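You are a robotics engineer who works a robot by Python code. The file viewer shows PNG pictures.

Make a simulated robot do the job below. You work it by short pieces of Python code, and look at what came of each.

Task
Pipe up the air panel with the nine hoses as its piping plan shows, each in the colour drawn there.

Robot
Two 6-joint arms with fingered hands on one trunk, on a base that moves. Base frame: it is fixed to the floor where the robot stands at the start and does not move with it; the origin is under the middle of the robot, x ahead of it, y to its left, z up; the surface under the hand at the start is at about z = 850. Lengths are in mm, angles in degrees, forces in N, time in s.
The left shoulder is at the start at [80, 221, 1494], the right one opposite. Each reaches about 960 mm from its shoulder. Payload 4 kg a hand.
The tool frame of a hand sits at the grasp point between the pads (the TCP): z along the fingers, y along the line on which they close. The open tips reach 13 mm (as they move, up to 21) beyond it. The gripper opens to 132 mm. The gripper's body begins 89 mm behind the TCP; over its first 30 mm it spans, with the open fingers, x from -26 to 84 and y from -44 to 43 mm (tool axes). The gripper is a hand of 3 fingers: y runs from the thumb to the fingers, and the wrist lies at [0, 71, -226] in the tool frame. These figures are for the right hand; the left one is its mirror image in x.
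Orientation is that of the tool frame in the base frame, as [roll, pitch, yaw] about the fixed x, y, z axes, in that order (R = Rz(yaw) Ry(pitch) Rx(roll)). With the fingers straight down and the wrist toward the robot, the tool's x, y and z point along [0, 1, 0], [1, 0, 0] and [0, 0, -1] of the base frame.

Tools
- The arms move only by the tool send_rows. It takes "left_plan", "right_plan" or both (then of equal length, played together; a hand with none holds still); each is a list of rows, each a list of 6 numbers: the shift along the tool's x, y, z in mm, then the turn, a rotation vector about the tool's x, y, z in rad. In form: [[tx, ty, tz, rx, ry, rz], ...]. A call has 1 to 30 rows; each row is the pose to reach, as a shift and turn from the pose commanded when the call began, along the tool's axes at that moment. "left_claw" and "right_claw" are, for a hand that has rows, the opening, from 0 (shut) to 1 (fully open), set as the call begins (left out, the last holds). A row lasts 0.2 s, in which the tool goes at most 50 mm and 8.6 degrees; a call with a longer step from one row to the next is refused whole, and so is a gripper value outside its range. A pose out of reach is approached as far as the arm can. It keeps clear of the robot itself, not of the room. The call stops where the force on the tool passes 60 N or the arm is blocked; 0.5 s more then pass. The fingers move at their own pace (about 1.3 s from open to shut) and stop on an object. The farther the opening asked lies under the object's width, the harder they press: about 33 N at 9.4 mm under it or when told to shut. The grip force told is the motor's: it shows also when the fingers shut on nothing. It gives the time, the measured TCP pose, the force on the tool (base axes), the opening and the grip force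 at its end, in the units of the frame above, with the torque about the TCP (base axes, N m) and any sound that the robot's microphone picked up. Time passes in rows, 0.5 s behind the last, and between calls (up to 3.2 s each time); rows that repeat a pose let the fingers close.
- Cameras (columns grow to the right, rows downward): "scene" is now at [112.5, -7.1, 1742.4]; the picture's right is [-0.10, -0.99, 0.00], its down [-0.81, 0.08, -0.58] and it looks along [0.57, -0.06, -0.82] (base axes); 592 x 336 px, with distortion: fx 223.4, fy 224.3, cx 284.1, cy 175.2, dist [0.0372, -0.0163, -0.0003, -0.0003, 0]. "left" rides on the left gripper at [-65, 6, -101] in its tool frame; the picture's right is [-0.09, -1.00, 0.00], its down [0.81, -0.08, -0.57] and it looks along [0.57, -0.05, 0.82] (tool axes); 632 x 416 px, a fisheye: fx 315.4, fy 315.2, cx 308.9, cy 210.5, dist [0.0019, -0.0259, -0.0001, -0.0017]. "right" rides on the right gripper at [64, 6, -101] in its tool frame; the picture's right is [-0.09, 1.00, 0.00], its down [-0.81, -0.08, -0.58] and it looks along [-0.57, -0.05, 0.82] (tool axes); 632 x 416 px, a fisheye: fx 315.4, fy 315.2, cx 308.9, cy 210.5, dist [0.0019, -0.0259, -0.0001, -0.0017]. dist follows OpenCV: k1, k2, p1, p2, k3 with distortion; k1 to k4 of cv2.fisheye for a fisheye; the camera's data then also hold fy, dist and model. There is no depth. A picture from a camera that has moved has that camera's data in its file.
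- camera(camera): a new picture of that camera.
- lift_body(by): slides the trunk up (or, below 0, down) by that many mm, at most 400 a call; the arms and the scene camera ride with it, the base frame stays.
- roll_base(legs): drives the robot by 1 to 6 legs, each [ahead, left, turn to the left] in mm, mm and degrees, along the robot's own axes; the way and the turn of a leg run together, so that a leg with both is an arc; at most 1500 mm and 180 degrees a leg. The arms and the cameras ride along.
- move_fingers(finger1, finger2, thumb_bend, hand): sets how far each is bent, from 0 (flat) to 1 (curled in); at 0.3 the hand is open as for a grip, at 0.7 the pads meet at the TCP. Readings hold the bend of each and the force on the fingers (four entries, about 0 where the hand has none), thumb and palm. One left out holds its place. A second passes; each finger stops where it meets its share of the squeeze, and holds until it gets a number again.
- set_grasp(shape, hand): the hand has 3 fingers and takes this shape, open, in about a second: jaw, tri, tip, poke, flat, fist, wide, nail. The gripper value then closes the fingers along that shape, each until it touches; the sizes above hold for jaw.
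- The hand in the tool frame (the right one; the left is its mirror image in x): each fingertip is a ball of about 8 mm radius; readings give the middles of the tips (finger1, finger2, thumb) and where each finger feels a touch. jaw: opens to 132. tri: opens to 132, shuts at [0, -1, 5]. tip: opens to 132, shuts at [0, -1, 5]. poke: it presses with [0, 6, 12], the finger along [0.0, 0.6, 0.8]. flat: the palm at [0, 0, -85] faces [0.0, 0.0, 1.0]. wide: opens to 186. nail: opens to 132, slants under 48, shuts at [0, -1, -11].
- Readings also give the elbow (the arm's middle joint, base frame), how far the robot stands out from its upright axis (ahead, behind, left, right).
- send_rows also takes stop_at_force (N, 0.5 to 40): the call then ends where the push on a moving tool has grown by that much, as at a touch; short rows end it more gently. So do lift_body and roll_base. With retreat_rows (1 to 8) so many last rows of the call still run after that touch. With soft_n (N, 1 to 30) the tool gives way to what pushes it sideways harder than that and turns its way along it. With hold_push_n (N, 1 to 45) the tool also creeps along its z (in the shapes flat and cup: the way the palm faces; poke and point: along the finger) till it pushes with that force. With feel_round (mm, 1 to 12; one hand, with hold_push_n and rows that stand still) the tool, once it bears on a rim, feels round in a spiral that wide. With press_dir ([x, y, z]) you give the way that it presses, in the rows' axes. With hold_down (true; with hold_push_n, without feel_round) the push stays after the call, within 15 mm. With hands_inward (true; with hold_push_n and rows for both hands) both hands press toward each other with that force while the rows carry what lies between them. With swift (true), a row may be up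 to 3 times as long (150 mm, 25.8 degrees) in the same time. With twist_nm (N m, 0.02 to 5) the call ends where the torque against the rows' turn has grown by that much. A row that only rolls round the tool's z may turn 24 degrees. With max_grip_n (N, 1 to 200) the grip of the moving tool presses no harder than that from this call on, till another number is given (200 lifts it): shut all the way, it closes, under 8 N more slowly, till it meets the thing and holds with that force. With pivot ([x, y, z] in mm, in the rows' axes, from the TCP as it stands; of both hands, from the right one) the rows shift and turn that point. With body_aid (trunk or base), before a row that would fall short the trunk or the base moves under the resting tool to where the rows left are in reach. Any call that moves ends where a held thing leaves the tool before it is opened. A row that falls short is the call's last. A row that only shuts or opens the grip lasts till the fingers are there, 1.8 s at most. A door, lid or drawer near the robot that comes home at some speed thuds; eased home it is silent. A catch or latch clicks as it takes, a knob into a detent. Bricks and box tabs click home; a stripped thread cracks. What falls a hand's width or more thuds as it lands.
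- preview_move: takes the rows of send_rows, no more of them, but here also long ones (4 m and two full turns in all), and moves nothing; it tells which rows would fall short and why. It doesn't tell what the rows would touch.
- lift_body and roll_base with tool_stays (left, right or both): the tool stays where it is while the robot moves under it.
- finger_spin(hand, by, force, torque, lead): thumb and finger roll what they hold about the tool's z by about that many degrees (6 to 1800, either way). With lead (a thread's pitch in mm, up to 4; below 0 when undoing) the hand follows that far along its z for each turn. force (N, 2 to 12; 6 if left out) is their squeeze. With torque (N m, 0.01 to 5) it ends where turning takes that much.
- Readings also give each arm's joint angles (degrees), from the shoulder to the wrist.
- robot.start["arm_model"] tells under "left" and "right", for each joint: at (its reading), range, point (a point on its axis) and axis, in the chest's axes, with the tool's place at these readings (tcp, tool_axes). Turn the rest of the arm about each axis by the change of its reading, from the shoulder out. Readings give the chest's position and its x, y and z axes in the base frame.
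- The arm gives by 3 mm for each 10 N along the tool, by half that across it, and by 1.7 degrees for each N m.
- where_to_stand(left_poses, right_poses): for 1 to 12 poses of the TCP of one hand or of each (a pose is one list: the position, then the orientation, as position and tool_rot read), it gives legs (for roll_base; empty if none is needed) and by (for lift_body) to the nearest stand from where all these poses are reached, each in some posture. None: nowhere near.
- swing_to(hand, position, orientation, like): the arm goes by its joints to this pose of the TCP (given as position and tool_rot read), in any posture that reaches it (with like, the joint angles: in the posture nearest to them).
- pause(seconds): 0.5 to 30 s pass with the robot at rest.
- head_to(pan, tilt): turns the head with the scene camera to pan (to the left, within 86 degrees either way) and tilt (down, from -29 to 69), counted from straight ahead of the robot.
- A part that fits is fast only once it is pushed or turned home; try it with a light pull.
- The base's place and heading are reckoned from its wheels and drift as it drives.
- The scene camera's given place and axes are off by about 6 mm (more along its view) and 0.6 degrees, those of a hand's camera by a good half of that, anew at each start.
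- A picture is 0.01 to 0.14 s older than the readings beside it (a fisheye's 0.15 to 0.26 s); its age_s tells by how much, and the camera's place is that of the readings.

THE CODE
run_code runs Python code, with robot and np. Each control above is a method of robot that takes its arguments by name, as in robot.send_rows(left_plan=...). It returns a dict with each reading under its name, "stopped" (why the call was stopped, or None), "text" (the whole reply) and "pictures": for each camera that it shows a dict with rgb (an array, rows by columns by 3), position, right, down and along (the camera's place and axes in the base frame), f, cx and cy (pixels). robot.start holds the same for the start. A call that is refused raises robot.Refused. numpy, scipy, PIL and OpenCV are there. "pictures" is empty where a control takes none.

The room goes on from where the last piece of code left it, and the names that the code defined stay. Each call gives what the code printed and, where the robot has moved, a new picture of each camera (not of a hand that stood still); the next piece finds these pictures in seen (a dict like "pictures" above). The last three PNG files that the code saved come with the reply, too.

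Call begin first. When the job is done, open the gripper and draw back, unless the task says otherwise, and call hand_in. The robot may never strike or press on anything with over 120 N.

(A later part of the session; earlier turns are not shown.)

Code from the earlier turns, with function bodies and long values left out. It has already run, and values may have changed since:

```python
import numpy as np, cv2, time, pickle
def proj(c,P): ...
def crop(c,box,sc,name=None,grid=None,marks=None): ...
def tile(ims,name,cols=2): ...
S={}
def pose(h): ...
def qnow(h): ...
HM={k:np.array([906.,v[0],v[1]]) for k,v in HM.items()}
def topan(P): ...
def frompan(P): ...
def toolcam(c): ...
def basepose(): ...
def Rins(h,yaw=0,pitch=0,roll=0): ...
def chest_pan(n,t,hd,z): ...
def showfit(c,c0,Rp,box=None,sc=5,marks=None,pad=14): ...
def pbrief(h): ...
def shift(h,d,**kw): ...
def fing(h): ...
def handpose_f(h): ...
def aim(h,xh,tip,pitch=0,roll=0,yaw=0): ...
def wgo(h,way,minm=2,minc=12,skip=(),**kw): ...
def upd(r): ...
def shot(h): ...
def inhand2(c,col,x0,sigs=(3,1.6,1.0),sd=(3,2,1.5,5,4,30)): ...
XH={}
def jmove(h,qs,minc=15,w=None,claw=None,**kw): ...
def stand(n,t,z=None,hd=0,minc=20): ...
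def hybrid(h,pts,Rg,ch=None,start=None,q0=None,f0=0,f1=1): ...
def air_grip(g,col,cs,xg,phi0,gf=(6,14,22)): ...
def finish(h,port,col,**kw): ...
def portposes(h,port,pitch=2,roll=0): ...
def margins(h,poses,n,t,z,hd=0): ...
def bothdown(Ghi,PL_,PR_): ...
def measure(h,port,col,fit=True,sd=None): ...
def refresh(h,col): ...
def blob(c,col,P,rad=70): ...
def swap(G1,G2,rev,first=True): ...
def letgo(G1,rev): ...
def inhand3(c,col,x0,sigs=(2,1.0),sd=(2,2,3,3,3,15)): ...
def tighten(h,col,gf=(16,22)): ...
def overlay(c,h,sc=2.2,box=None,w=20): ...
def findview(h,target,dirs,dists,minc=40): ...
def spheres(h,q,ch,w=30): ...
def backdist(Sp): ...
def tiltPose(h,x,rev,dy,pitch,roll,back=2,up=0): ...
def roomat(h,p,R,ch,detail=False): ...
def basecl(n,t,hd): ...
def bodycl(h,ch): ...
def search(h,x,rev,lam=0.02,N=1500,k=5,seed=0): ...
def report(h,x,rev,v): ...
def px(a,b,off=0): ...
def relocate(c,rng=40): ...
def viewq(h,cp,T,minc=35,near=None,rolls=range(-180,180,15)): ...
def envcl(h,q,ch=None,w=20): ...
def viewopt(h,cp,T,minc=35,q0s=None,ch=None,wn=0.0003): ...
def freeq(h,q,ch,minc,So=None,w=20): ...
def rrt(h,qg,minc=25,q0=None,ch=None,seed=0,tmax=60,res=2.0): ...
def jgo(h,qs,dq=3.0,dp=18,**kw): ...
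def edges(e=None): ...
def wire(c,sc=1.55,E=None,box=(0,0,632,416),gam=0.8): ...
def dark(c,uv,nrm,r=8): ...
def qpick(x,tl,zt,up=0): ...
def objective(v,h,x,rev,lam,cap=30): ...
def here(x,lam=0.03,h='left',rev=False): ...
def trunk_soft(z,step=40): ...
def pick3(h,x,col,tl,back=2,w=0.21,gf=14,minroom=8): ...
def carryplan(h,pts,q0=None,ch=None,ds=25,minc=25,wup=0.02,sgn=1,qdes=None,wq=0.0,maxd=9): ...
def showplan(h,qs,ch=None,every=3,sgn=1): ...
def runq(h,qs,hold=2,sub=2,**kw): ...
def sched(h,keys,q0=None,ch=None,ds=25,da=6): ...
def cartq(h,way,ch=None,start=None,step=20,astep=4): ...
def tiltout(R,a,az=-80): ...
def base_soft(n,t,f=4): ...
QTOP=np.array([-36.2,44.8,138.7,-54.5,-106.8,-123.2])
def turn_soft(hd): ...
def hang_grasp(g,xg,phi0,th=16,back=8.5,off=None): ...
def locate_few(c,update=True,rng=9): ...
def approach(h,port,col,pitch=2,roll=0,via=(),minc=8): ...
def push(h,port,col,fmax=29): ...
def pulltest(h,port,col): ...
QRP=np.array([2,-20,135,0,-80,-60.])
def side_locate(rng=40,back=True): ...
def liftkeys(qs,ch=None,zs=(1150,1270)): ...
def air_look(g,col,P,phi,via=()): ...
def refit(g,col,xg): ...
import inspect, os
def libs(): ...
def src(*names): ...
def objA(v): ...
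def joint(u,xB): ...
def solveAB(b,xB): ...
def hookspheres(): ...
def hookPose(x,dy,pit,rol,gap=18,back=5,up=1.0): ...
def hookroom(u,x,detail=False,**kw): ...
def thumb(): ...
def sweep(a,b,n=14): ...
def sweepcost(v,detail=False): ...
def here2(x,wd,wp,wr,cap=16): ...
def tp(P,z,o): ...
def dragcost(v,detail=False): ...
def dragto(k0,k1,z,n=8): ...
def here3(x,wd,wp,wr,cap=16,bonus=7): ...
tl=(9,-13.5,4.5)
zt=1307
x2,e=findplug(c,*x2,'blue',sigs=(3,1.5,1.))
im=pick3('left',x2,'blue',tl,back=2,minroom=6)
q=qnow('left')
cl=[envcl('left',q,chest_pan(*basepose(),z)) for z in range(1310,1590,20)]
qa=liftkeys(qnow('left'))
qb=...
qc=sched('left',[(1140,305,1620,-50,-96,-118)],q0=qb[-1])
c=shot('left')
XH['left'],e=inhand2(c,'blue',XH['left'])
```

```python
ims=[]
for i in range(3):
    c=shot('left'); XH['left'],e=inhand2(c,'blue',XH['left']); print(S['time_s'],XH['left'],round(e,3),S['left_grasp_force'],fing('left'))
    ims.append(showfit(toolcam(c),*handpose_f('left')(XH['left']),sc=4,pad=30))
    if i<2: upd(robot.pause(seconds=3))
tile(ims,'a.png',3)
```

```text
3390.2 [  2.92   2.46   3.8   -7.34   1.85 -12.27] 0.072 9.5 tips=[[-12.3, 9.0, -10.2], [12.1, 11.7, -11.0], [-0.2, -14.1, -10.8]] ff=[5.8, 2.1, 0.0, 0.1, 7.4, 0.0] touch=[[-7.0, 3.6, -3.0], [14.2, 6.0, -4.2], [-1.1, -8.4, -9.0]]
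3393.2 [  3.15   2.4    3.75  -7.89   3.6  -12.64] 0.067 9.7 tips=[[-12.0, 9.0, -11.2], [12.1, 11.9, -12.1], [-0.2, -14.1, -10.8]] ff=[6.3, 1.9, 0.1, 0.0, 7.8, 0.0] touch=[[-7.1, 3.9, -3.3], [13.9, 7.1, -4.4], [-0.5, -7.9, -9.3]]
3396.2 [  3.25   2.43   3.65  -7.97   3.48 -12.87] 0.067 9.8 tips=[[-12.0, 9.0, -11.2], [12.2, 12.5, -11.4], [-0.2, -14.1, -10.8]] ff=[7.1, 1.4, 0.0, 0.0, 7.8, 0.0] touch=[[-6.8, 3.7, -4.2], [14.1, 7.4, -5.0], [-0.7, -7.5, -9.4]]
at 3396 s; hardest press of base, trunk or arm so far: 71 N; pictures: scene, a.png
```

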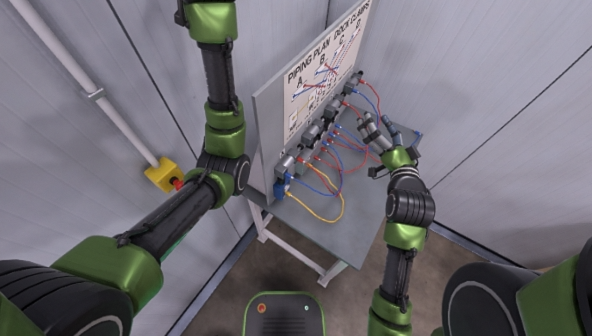

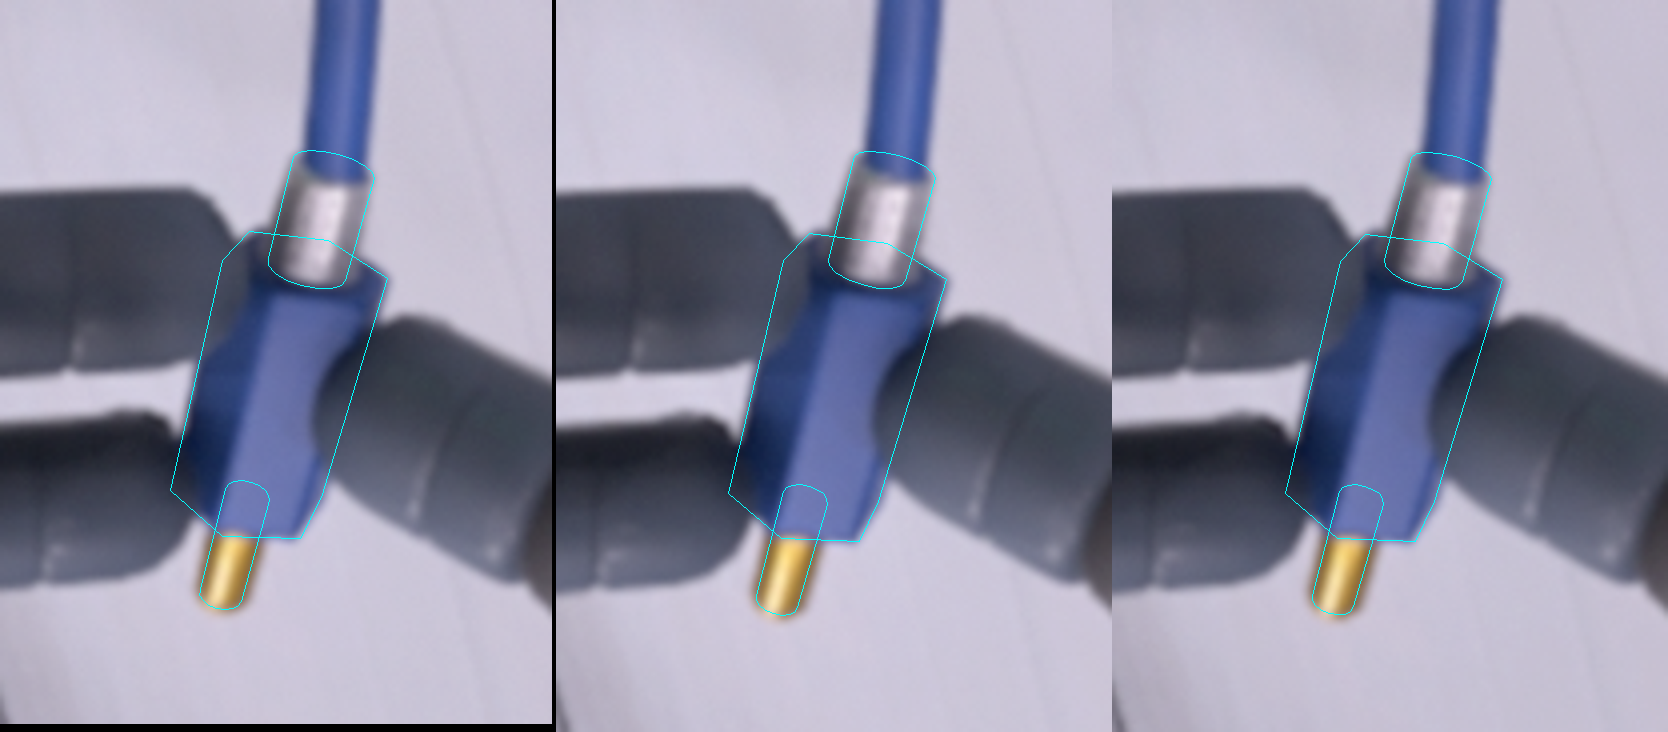

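```python
def chk(h='left',col='blue'):
    c=shot(h); XH[h],e=inhand2(c,col,XH[h]); print(S['time_s'],XH[h],round(e,3),S[h+'_grasp_force'],S[h+'_touch'],S[h+'_finger forces'][:2])
runq('left',qc,stop_at_force=4); chk()
jmove('right',[QRP],quiet=True)
base_soft(520,735); chk()
```

```text
left pan=[1142.42  299.15 1615.78] F=[ 0.89 -0.22 -0.9 ] w=7.3 g=10.0 stop=None
3402.0 [  3.46   2.55   3.12  -7.97   1.43 -12.36] 0.07 10.0 [[-7.7, 3.5, -4.6], [14.1, 6.0, -3.8], [-1.3, -8.1, -8.8]] [7.3, 1.4]
base None [519.39 734.84 -55.18] left pan=[1082.23  346.73 1617.18] F=[ 0.49 -0.51 -0.3 ] w=7.1 g=9.8 stop=None
3407.4 [  3.44   2.44   3.15  -7.87   1.81 -12.05] 0.076 9.8 [[-7.1, 4.6, -3.6], [13.6, 5.8, -4.2], [0.0, -7.6, -9.4]] [6.6, 1.5]
at 3408 s; hardest press of base, trunk or arm so far: 71 N; pictures: scene, right, left
```

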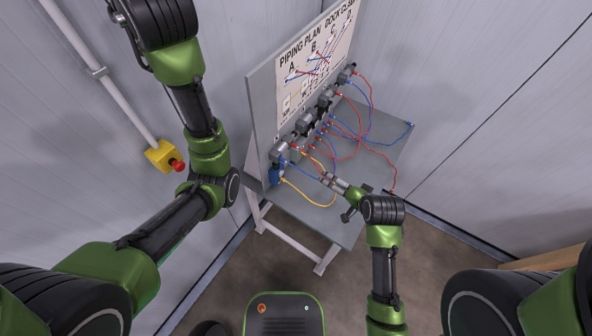

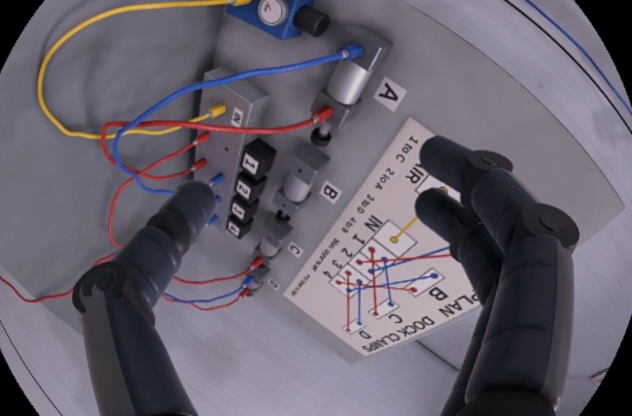

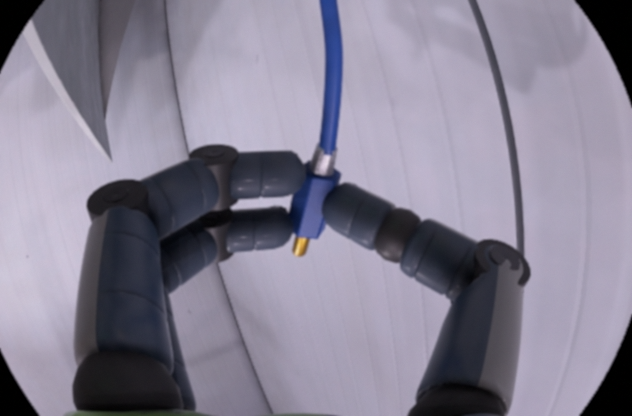

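```python
base_soft(130,735); chk()
turn_soft(-1); chk()
jgo('left',[QTOP]); chk()
print(pbrief('left'),basepose())
```

```text
base None [141.78 746.82 -54.78] left pan=[ 704.08  357.63 1616.38] F=[ 0.8  -0.02  0.3 ] w=7.6 g=9.7 stop=None
3416.3 [  3.26   2.4    3.59  -7.14   2.52 -11.2 ] 0.078 9.7 [[-6.4, 4.5, -3.6], [14.4, 6.5, -5.0], [-0.9, -7.5, -8.6]] [6.5, 1.9]
base None [144.96 742.34  -2.58]
3424.3 [  3.2    2.63   3.46  -7.45   2.29 -12.07] 0.16 9.2 [[-7.4, 3.9, -4.7], [13.9, 6.7, -4.1], [-1.4, -7.9, -8.1]] [7.0, 1.8]
3428.4 [  3.37   2.52   3.29  -7.53   2.8  -11.48] 0.081 9.9 [[-7.5, 3.3, -4.5], [13.5, 6.4, -3.4], [-0.1, -8.4, -8.5]] [7.0, 1.8]
left pan=[ 692.7   740.75 1585.28] F=[ 0.2  -0.11 -0.2 ] w=7.4 g=9.9 stop=None [144.96 742.34  -2.58]
at 3429 s; hardest press of base, trunk or arm so far: 71 N; pictures: scene, right, left
```

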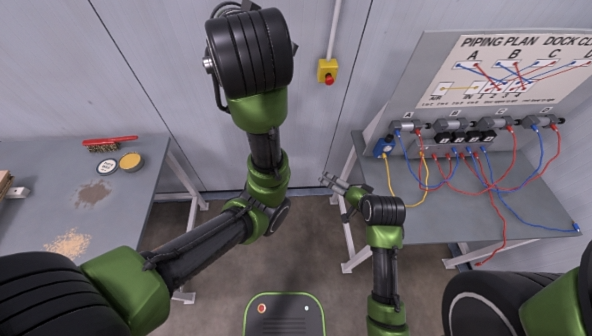

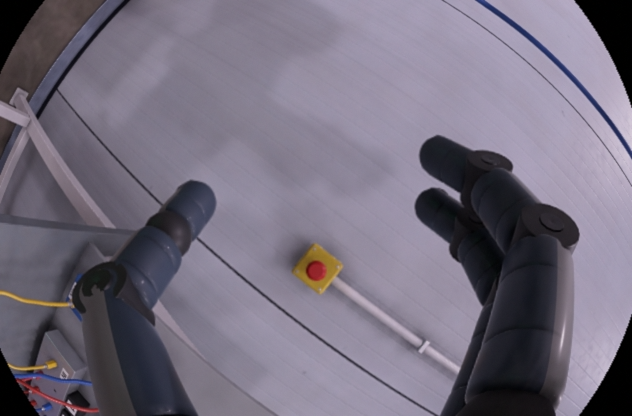

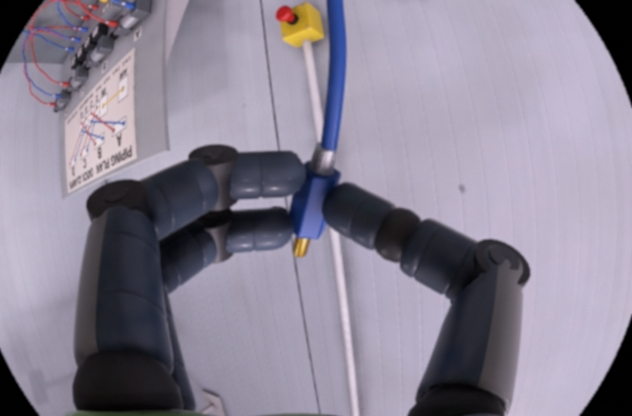

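```python
base_soft(100,-65); chk()
c=shot('right'); c2=relocate(c,36); print(basepose())
crop(c,[0,0,632,416],1.5,'a.png',marks=proj(c2 or c,frompan(np.array(list(HM.values())))))
```

```text
base None [ 95.55 -37.24  -2.98] left pan=[ 645.66  -40.09 1587.18] F=[-0.11 -0.4  -0.3 ] w=7.4 g=9.4 stop=None
3445.6 [  3.36   2.32   3.3   -7.35   2.2  -11.  ] 0.216 9.4 [[-7.6, 3.6, -4.3], [14.0, 7.3, -3.1], [-0.8, -8.1, -8.7]] [6.4, 1.5]
coarse (np.int64(4), array([ 2.65, -6.63,  0.32,  0.  , -0.04,  0.56]))
locate ['BL', 'BR', 'CL', '1U'] x [ 0.16 -0.21  0.31  0.01 -0.04  0.04] err 0.12
[ 96.32 -49.11  -2.39]
at 3446 s; hardest press of base, trunk or arm so far: 71 N; pictures: scene, right, left, a.png
```

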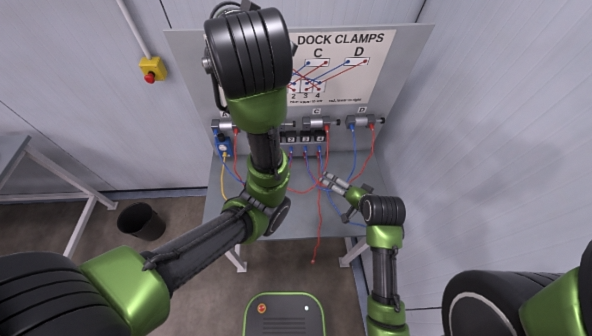

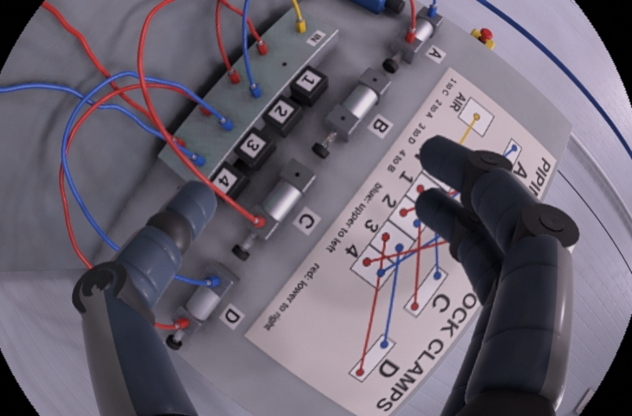

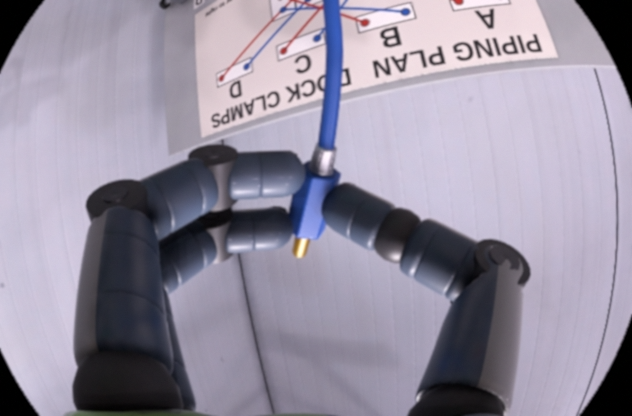

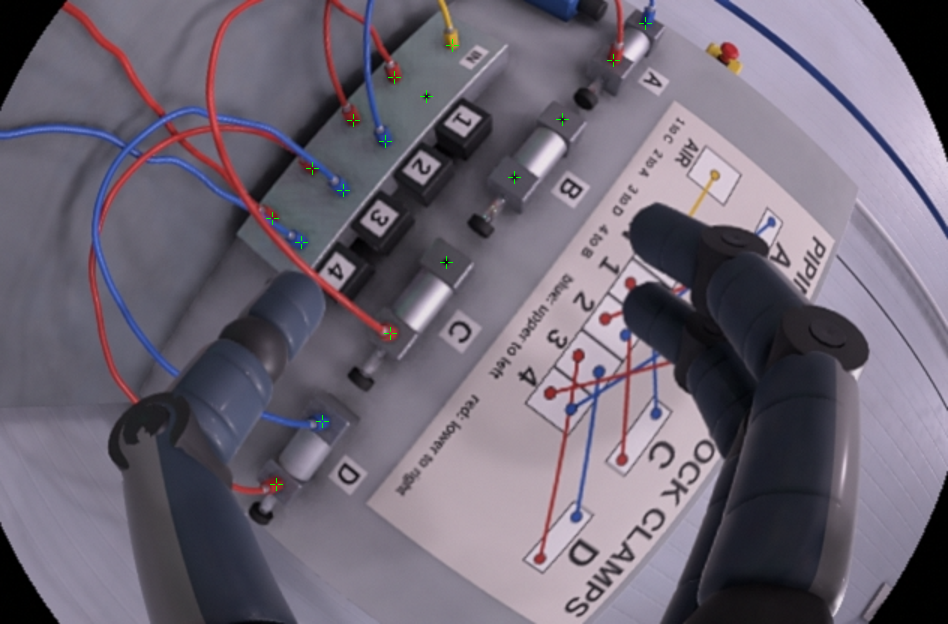

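```python
upd(robot.pause(seconds=18)); chk()
P=topan(pose('left')[0])+np.array([-25,22,-600.]); print(P)
cs,xg,e=air_look('right','blue',P,35)
```

```text
3463.7 [  3.41   2.38   3.25  -7.44   2.6  -11.35] 0.208 10.0 [[-7.6, 3.7, -4.4], [13.4, 7.4, -4.1], [-1.5, -7.9, -9.7]] [6.5, 1.9]
[621.84 -24.04 986.38]
  swing px 0.1
locate_few ['1U'] x [ 1.45  1.29  0.03  0.   -0.01  0.02] err 0.0
hang [631.29  -5.26 987.11  -0.99   0.69 -29.39] 0.175 [['1U'], ['1U'], ['1U']]
at 3475 s; hardest press of base, trunk or arm so far: 71 N; pictures: scene, right, a.png
```

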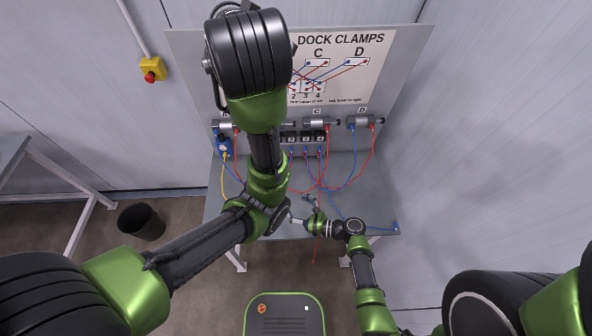

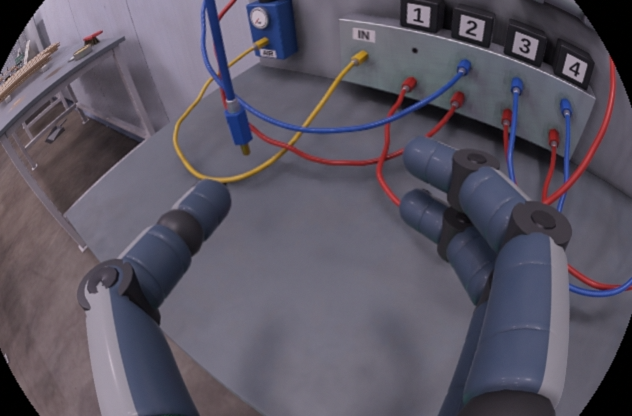

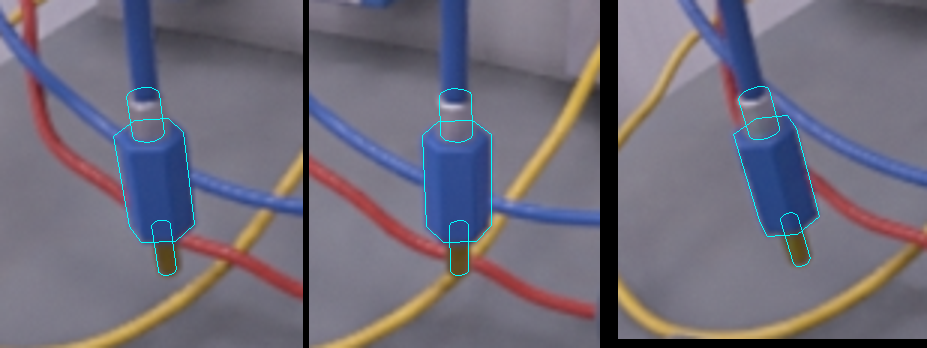

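```python
im=air_grip('right','blue',cs,xg,38,gf=(6,11))
tile([im],'a.png',1); chk()
```

```text
phi 58 [ -8.  11.  57.  77. -88. -12.] 27
margin (20.3, array([ 604.,  -49., 1008.]), array([ -2.,   4.,  69.,  75., -95.,  -9.])) clear (136, 'table', 49, array([629.,  -8., 994.])) jump 5
  [630.97  -5.31 986.7   -0.36   0.09 -27.2 ] 0.14
  [631.02  -5.37 987.62   0.01   0.01 -28.21] 0.14 off [ 0.99  0.18 -0.88]
  [630.99  -5.54 987.51   0.09  -0.12 -28.05] 0.122 off [-0.11  0.12 -0.73]
  [631.15  -5.57 987.5    0.2   -0.18 -28.08] 0.12 off [-0.1   0.06 -0.83]
  grip 6 [  6.85   2.02  -6.02  -3.99 -15.77  27.22] 0.121
  grip 11 [  6.76   2.13  -5.35  -4.04 -16.47  28.22] 0.137
right pan=[629.05  -8.34 994.98] F=[-0.7   0.01  0.  ] w=9.3 g=10.6 stop=None tips=[[12.3, 13.1, 4.5], [-12.3, 15.2, 4.9], [0.3, -10.6, 4.1]] ff=[3.9, 6.2, 0.0, 0.1, 11.0, 0.1] touch=[[10.1, 7.1, 2.7], [-10.9, 9.2, 5.3], [0.0, -3.7, 4.4]]
3486.5 [ 3.88  2.17  2.76 -8.27  1.89 -5.25] 0.292 9.9 [[-7.5, 3.5, -3.9], [13.8, 6.4, -5.0], [-0.6, -6.9, -9.7]] [7.3, 1.3]
at 3487 s; hardest press of base, trunk or arm so far: 71 N; pictures: scene, right, a.png
```

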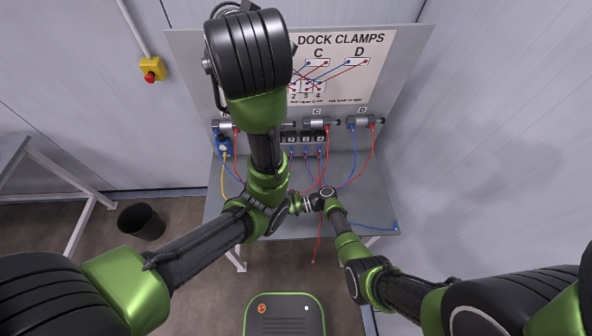

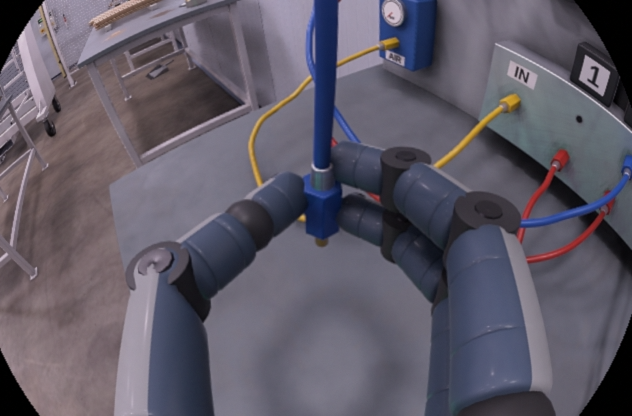

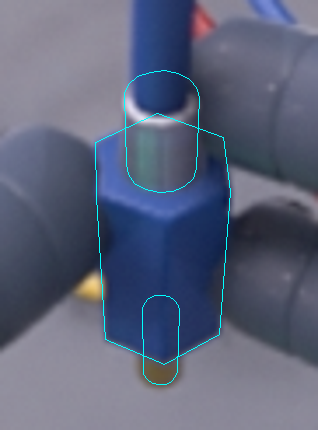

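```python
swap('left','right',False)
print(fing('left'),fing('right'))
letgo('left',False)
upd(robot.pause(seconds=25))
P=topan(pose('right')[0])+np.array([-45,-22,-594.]); print(P)
cs,xg,e=air_look('left','blue',P,-35)
```

```text
Traceback (most recent call last):
  File "code309", line 1, in <module>
    swap('left','right',False)
    ~~~~^^^^^^^^^^^^^^^^^^^^^^
  File "code66", line 10, in wgo
    if r['stopped'] or d>10: raise RuntimeError(f"did not arrive {d:.0f} {r['stopped']}")
                             ^^^^^^^^^^^^^^^^^^^^^^^^^^^^^^^^^^^^^^^^^^^^^^^^^^^^^^^^^^^^
RuntimeError: did not arrive 3 stopped in row 6 (left hand): the held thing left the tool; the commanded pose is now the measured one
at 3515 s; hardest press of base, trunk or arm so far: 71 N; pictures: scene, right, left
```

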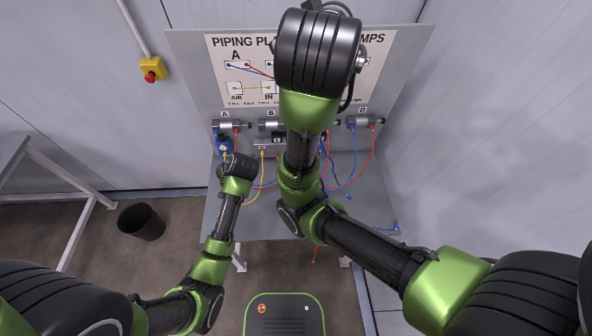

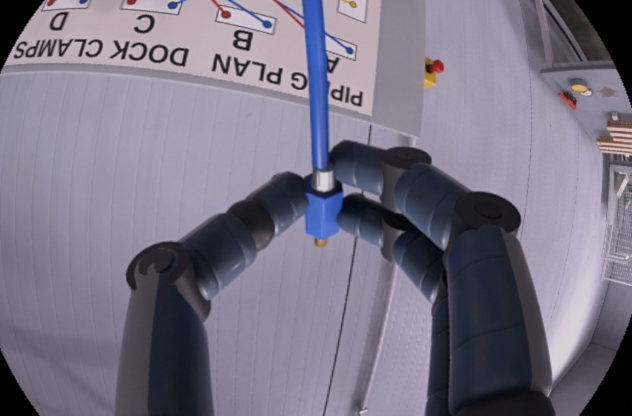

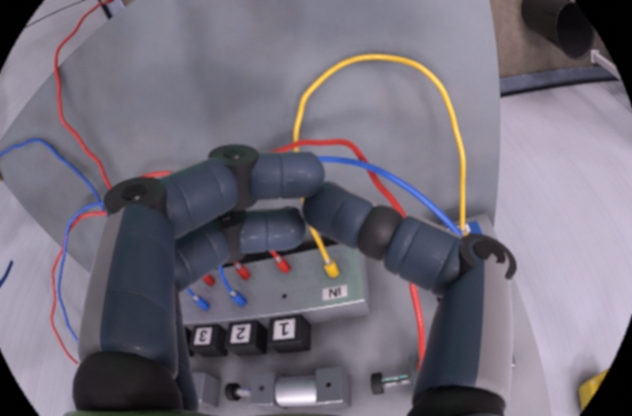

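```python
print(pbrief('left'),pbrief('right'),fing('right'))
shift('left',[-20,110,20],quiet=True)
upd(robot.pause(seconds=30)); upd(robot.pause(seconds=15))
print(pbrief('right'),fing('right'))
chk('right')
```

```text
left pan=[ 618.02  101.94 1091.38] F=[-0.81 -0.39  0.1 ] w=0.1 g=6.4 stop=stopped in row 6 (left hand): the held thing left the tool; the commanded pose is now the measured one right pan=[ 644.45  -74.28 1587.78] F=[ 0.49 -0.51 -0.8 ] w=8.7 g=11.0 stop=stopped in row 6 (left hand): the held thing left the tool; the commanded pose is now the measured one tips=[[12.3, 13.1, 4.5], [-11.9, 14.4, 5.0], [-0.5, -10.7, 3.4]] ff=[4.2, 6.3, 0.1, 0.0, 11.0, 0.0] touch=[[11.1, 8.0, 3.0], [-9.6, 8.4, 4.8], [-1.3, -3.9, 3.9]]
right pan=[ 644.36  -73.38 1586.68] F=[-0.7  -0.09 -0.3 ] w=8.7 g=10.9 stop=None tips=[[12.3, 13.1, 4.5], [-11.9, 14.4, 5.0], [-0.5, -10.7, 3.4]] ff=[4.3, 6.3, 0.0, 0.0, 11.1, 0.0] touch=[[12.0, 7.7, 2.0], [-11.0, 8.7, 4.9], [0.0, -4.2, 4.6]]
3564.5 [  7.05   2.17  -4.89  -5.31 -16.71  27.6 ] 0.078 10.9 [[12.0, 7.7, 2.0], [-11.0, 8.7, 4.9], [0.0, -4.2, 4.6]] [4.3, 6.3]
at 3565 s; hardest press of base, trunk or arm so far: 71 N; pictures: scene, left
```

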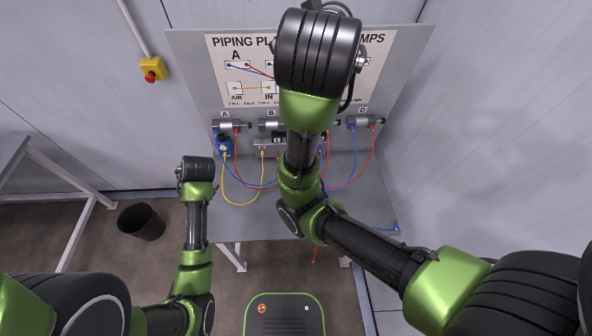

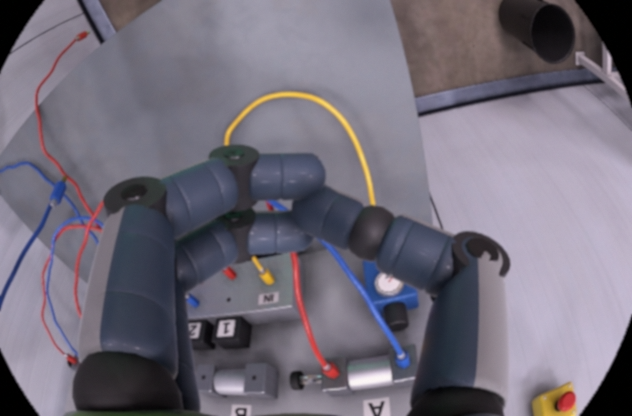

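```python
P=topan(pose('right')[0])+np.array([-45,-22,-594.]); print(P)
cs,xg,e=air_look('left','blue',P,-35)
```

```text
[599.36 -95.38 992.68]
  swing px 0.3
locate_few ['1U'] x [-0.07 -1.61  0.   -0.   -0.   -0.03] err 0.0
hang [593.62 -99.64 995.27  -9.61   8.41  17.26] 0.079 [['1U'], ['1U'], ['1U']]
at 3584 s; hardest press of base, trunk or arm so far: 71 N; pictures: scene, left, a.png
```

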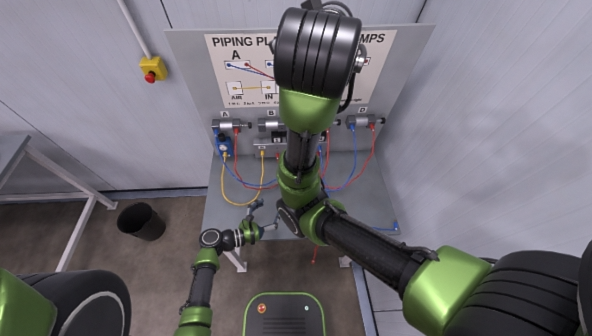

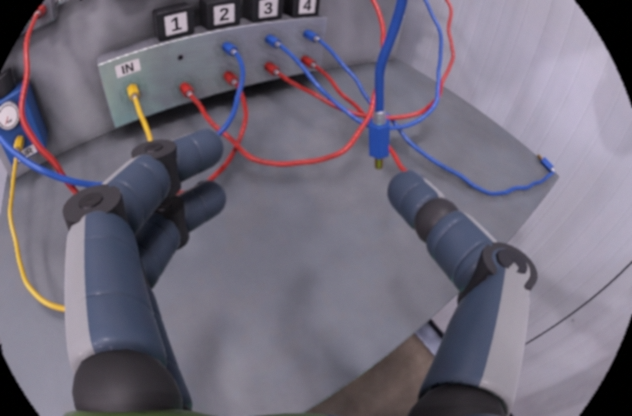

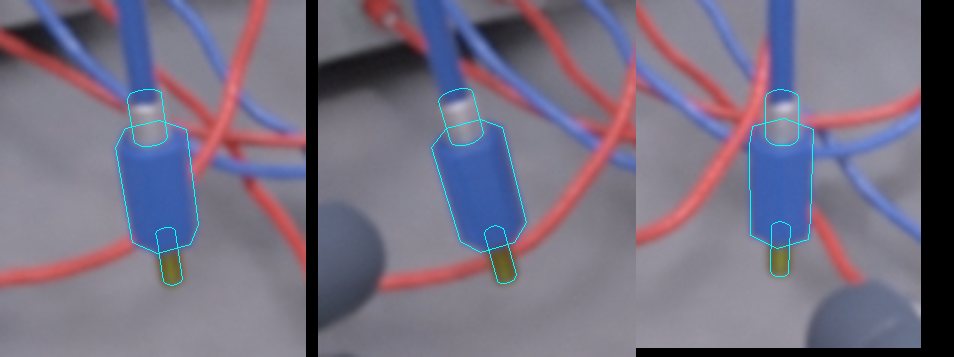

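```python
im=air_grip('left','blue',cs,xg,-38,gf=(6,11))
tile([im],'a.png',1)
```

```text
phi -47 [ -6.  -2.  69.  92. -81.  -5.] 34
margin (28.2, array([ 561.,  -58., 1014.]), array([  0.,  -9.,  79.,  89., -87.,  -2.])) clear (138, 'table', 28, array([ 592.,  -96., 1002.])) jump 5
  [593.83 -99.24 995.87  -9.8    7.71  13.91] 0.119
  [593.78 -99.22 996.44 -10.04   7.92  13.83] 0.062 off [-0.37  0.25  0.65]
  [594.   -98.87 996.41 -10.31   7.74  14.38] 0.058 off [ 0.15  0.31 -0.37]
  grip 6 [  6.6    0.63  -6.2    5.96 -15.59  32.76] 0.062
  grip 11 [  6.71   0.59  -6.17   5.81 -15.87  33.3 ] 0.059
left pan=[ 591.94  -95.23 1003.48] F=[ 1.19 -0.52  0.8 ] w=6.7 g=11.4 stop=None tips=[[-11.5, 11.0, 5.3], [12.6, 11.4, 6.6], [-0.1, -13.1, 4.1]] ff=[4.3, 6.8, 0.0, 0.0, 12.0, 0.0] touch=[[-11.4, 4.6, 4.0], [10.8, 5.8, 5.7], [0.9, -7.0, 4.3]]
at 3593 s; hardest press of base, trunk or arm so far: 71 N; pictures: scene, left, a.png
```

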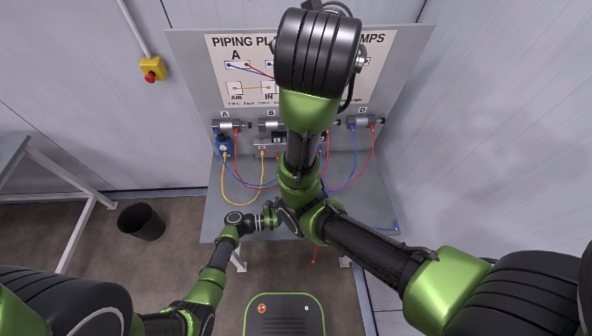

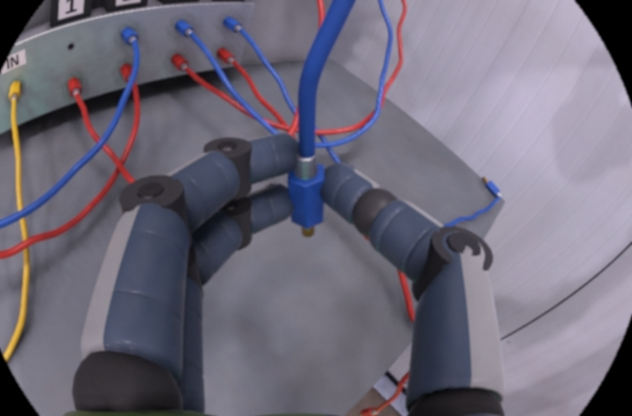

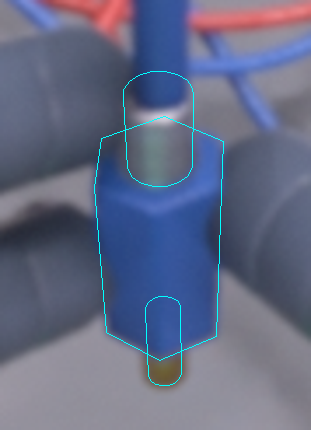

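```python
bothdown('right',[680,30,1090],[680,-265,1210])
refresh('left','blue'); refresh('right','blue')
for st in [(200,-100,1520),(190,-130,1530),(190,-160,1540),(180,-100,1540),(200,-70,1540)]:
    print(st,'L1U',margins('left',portposes('left','1U',2,0),*st))
for st in [(175,-90,1585),(150,-50,1585),(150,0,1585),(175,-20,1585),(130,-20,1585),(150,40,1585)]:
    print(st,'RCL',margins('right',portposes('right','CL',2,0),*st))
```

```text
left xh [  7.02   0.61  -6.24   6.17 -15.7   34.29] 0.084 [[-11.0, 5.4, 2.9], [10.8, 6.3, 5.8], [1.5, -7.0, 3.7]]
right xh [  8.16   2.22  -6.53  -5.75 -16.4   28.55] 0.112 [[11.0, 8.2, 3.2], [-11.3, 9.5, 5.0], [-0.8, -3.7, 4.5]]
(200, -100, 1520) L1U [(28, 13.0), (23, 59.0), (17, 89.0), (5, 159.3)]
(190, -130, 1530) L1U [(31, 13.0), (26, 59.0), (20, 89.0), (9, 159.4)]
(190, -160, 1540) L1U [(34, 13.0), (29, 59.0), (23, 89.0), (12, 159.4)]
(180, -100, 1540) L1U [(27, 13.0), (28, 59.0), (21, 89.0), (9, 159.3)]
(200, -70, 1540) L1U [(30, 12.9), (25, 58.9), (18, 88.9), (6, 159.3)]
(175, -90, 1585) RCL [(23, 59.5), (18, 100.7), (13, 135.5), (2, 195.5)]
(150, -50, 1585) RCL [(27, 59.6), (23, 100.7), (17, 135.5), (6, 195.5)]
(150, 0, 1585) RCL [(29, 59.6), (25, 100.8), (20, 135.6), (9, 195.6)]
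(175, -20, 1585) RCL [(26, 59.6), (22, 100.8), (17, 135.6), (6, 195.5)]
(130, -20, 1585) RCL [(31, 59.6), (26, 100.8), (20, 135.6), (9, 195.6)]
(150, 40, 1585) RCL [(32, 59.6), (27, 100.8), (22, 135.6), (12, 195.6)]
at 3609 s; hardest press of base, trunk or arm so far: 71 N; pictures: scene, right, left
```

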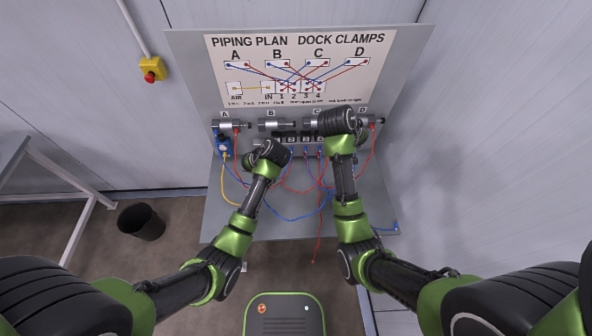

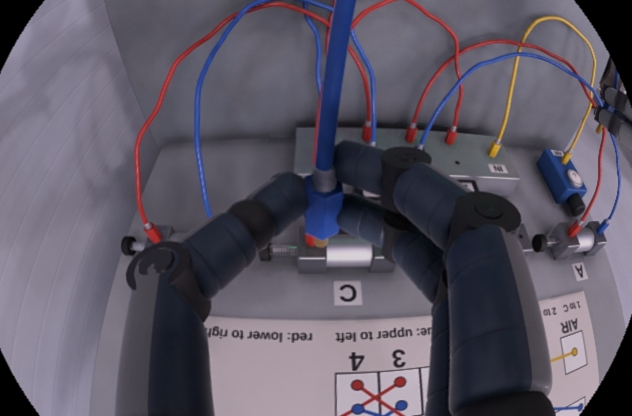

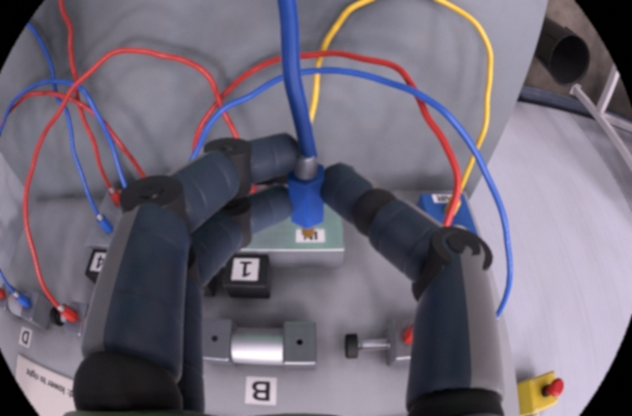

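```python
stand(190,-130,1530)
print(pbrief('left'),pbrief('right'),basepose())
c=locate_few(shot('left'))
tighten('left','blue')
ims=approach('left','1U','blue',3,0,via=[aim('left',XH['left'],HM['1U']+[-85,0,35],3,0)])
tile(ims,'a.png',2)
```

```text
base None [ 191.63 -124.47   -0.3 ]
left pan=[ 768.26  -24.99 1031.48] F=[-0.71 -0.79 -0.6 ] w=6.7 g=11.3 stop=None right pan=[ 777.6  -322.57 1154.48] F=[ 0.4  -0.21 -0.1 ] w=8.7 g=10.8 stop=None [ 191.63 -124.47   -0.3 ]
locate_few ['BL', 'BR', '1U'] x [ 0.02  0.23  0.83  0.05 -0.06 -0.03] err 0.15
left xh [  7.19   0.27  -6.04   5.93 -15.71  33.48] 0.07 [[-11.1, 6.5, 2.7], [11.6, 7.7, 5.2], [1.3, -5.5, 4.0]]
depth: q [-21.  33.  52. -46. -83. -63.] margin 32 room (14.8, 'parts', 49)
locate_few ['1U'] x [-2.17  0.32 -0.02 -0.    0.    0.  ] err 0.0
  align 1U: err=[-13.82  -1.01  -0.08] yaw/pitch=[-0.15  2.78] xh=[  6.96   0.22  -5.68   5.87 -15.96  33.87] e=0.07 holes=['1U']
  align 1U: err=[-0.36  1.36  0.78] yaw/pitch=[0.62 3.25] xh=[  7.04   0.22  -5.8    6.17 -15.87  33.04] e=0.06 holes=['1U']
locate_few ['1U'] x [ 3.12 -0.45  0.03 -0.   -0.   -0.  ] err 0.0
  align 1U: err=[-9.21  1.29 -0.37] yaw/pitch=[0.58 3.3 ] xh=[  7.08   0.24  -5.87   6.11 -15.78  34.  ] e=0.06 holes=['1U']
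  align 1U: err=[-0.93  0.4   0.03] yaw/pitch=[-0.38  3.28] xh=[  7.11   0.26  -5.8    5.91 -15.31  34.2 ] e=0.07 holes=['1U']
at 3622 s; hardest press of base, trunk or arm so far: 71 N; pictures: scene, right, left, a.png
```

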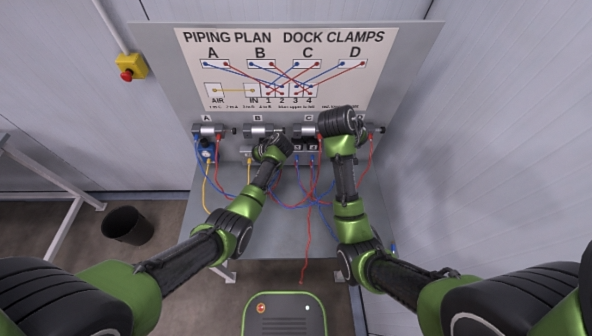

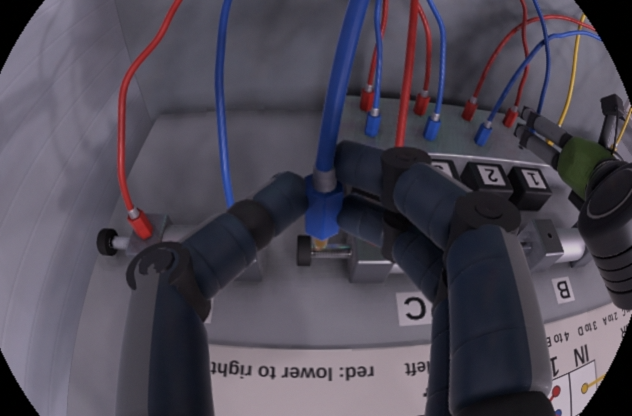

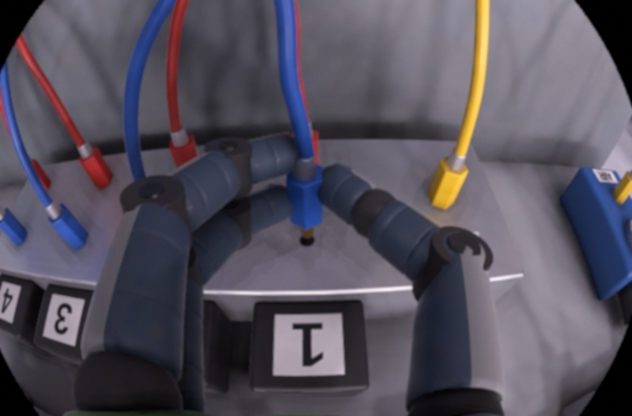

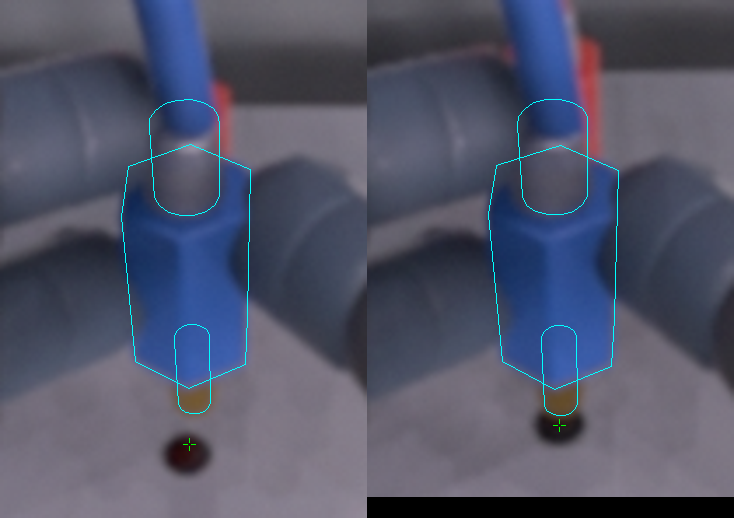

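```python
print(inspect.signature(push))
r=finish('left','1U','blue')
print(r)
```

```text
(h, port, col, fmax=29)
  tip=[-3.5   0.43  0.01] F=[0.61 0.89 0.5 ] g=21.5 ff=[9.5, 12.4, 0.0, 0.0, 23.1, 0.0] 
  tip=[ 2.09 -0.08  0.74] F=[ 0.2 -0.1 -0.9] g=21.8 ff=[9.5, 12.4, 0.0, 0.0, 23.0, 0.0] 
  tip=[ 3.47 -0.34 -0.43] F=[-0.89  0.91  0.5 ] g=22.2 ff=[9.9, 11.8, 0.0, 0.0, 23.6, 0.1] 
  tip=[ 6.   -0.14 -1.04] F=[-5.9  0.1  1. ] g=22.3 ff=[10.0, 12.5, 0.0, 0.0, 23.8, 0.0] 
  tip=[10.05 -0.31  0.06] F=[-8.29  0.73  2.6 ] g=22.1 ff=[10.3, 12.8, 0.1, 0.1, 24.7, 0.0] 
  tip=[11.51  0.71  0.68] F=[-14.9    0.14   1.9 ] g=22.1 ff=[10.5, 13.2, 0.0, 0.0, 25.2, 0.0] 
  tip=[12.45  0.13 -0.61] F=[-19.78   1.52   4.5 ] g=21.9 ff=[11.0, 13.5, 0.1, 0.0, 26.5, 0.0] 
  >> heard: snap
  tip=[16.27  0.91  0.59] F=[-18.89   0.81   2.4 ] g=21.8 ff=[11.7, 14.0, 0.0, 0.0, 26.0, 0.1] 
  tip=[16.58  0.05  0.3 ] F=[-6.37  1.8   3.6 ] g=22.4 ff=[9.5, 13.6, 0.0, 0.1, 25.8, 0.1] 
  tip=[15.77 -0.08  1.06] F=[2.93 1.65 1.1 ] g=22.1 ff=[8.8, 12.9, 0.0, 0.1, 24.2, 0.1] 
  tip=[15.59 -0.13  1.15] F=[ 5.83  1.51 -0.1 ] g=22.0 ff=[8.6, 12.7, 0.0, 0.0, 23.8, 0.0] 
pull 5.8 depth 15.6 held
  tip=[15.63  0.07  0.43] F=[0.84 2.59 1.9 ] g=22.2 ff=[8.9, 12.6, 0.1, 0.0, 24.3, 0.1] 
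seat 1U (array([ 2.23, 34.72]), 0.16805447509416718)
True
at 3644 s; hardest press of base, trunk or arm so far: 71 N; pictures: scene, left, a.png
```

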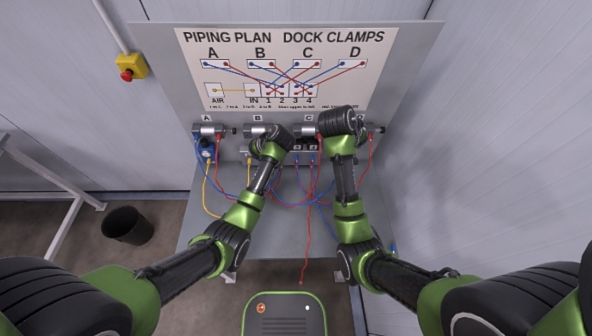

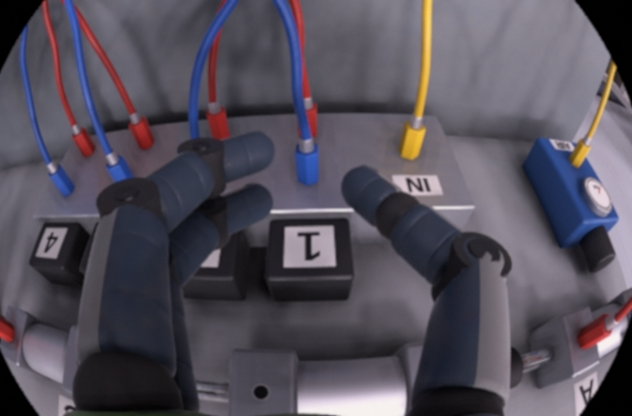

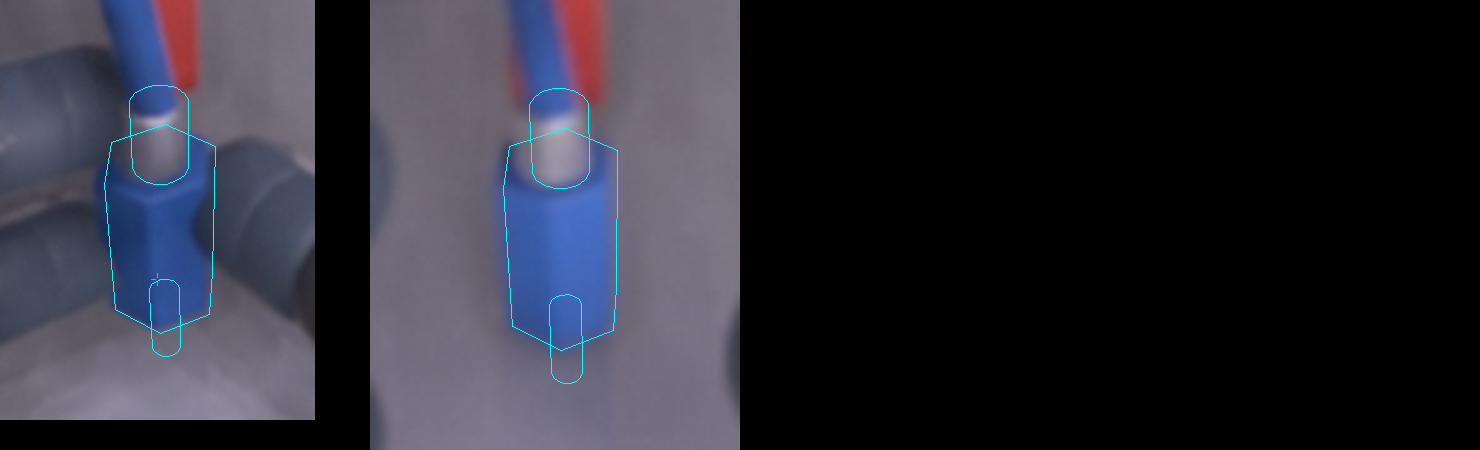

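```python
wgo('left',hybrid('left',[[790,-30,1110],[740,60,1220]],Rins('left',-10,30)),step=25,astep=6,quiet=True)
stand(150,-20,1584)
print(pbrief('left'),pbrief('right'),basepose())
c=locate_few(shot('right'))
tighten('right','blue')
ims=approach('right','CL','blue',2,0,via=[aim('right',XH['right'],HM['CL']+[-90,0,35],2,0)])
tile(ims,'a.png',2)
```

```text
base None [147.54 -18.64  -0.23]
left pan=[ 694.49  165.03 1272.18] F=[ 0.39 -0.41  1.  ] w=27.5 g=0.2 stop=None right pan=[ 734.92 -216.27 1206.58] F=[-0.5  -0.29 -0.4 ] w=8.7 g=11.2 stop=None [147.54 -18.64  -0.23]
locate: no holes
right xh [  7.97   2.62  -5.99  -5.63 -18.42  28.08] 0.131 [[10.4, 7.9, 2.9], [-11.1, 8.9, 4.5], [-1.3, -4.1, 2.7]]
depth: q [-13.  34.  63. -44. -85. -77.] margin 30 room (63.2, 'panel', 49)
locate_few ['BL', 'CL'] x [-2.88  1.32 -0.46 -0.04  0.02 -0.1 ] err 0.03
  align CL: err=[-17.09   2.13  -0.54] yaw/pitch=[0.05 1.47] xh=[  8.32   2.53  -6.26  -5.69 -18.8   28.1 ] e=0.14 holes=['BL', 'CL']
  align CL: err=[ 1.74 -0.23  1.14] yaw/pitch=[-0.22  2.16] xh=[  8.27   2.64  -6.18  -5.95 -18.48  29.15] e=0.14 holes=['CL']
locate_few ['CL'] x [ 0.9   0.57  0.01  0.   -0.    0.  ] err 0.0
  align CL: err=[-8.59 -0.22  0.8 ] yaw/pitch=[-0.25  2.09] xh=[  8.28   2.62  -6.18  -5.97 -18.54  29.36] e=0.14 holes=['CL']
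  align CL: err=[-2.35  0.55  0.24] yaw/pitch=[0.02 2.27] xh=[  8.41   2.55  -6.25  -5.68 -18.4   29.44] e=0.14 holes=[]
  align CL: err=[ 1.66 -0.84 -0.45] yaw/pitch=[0.11 2.34] xh=[  8.33   2.56  -6.15  -5.71 -18.33  30.41] e=0.13 holes=[]
at 3661 s; hardest press of base, trunk or arm so far: 71 N; pictures: scene, right, left, a.png
```

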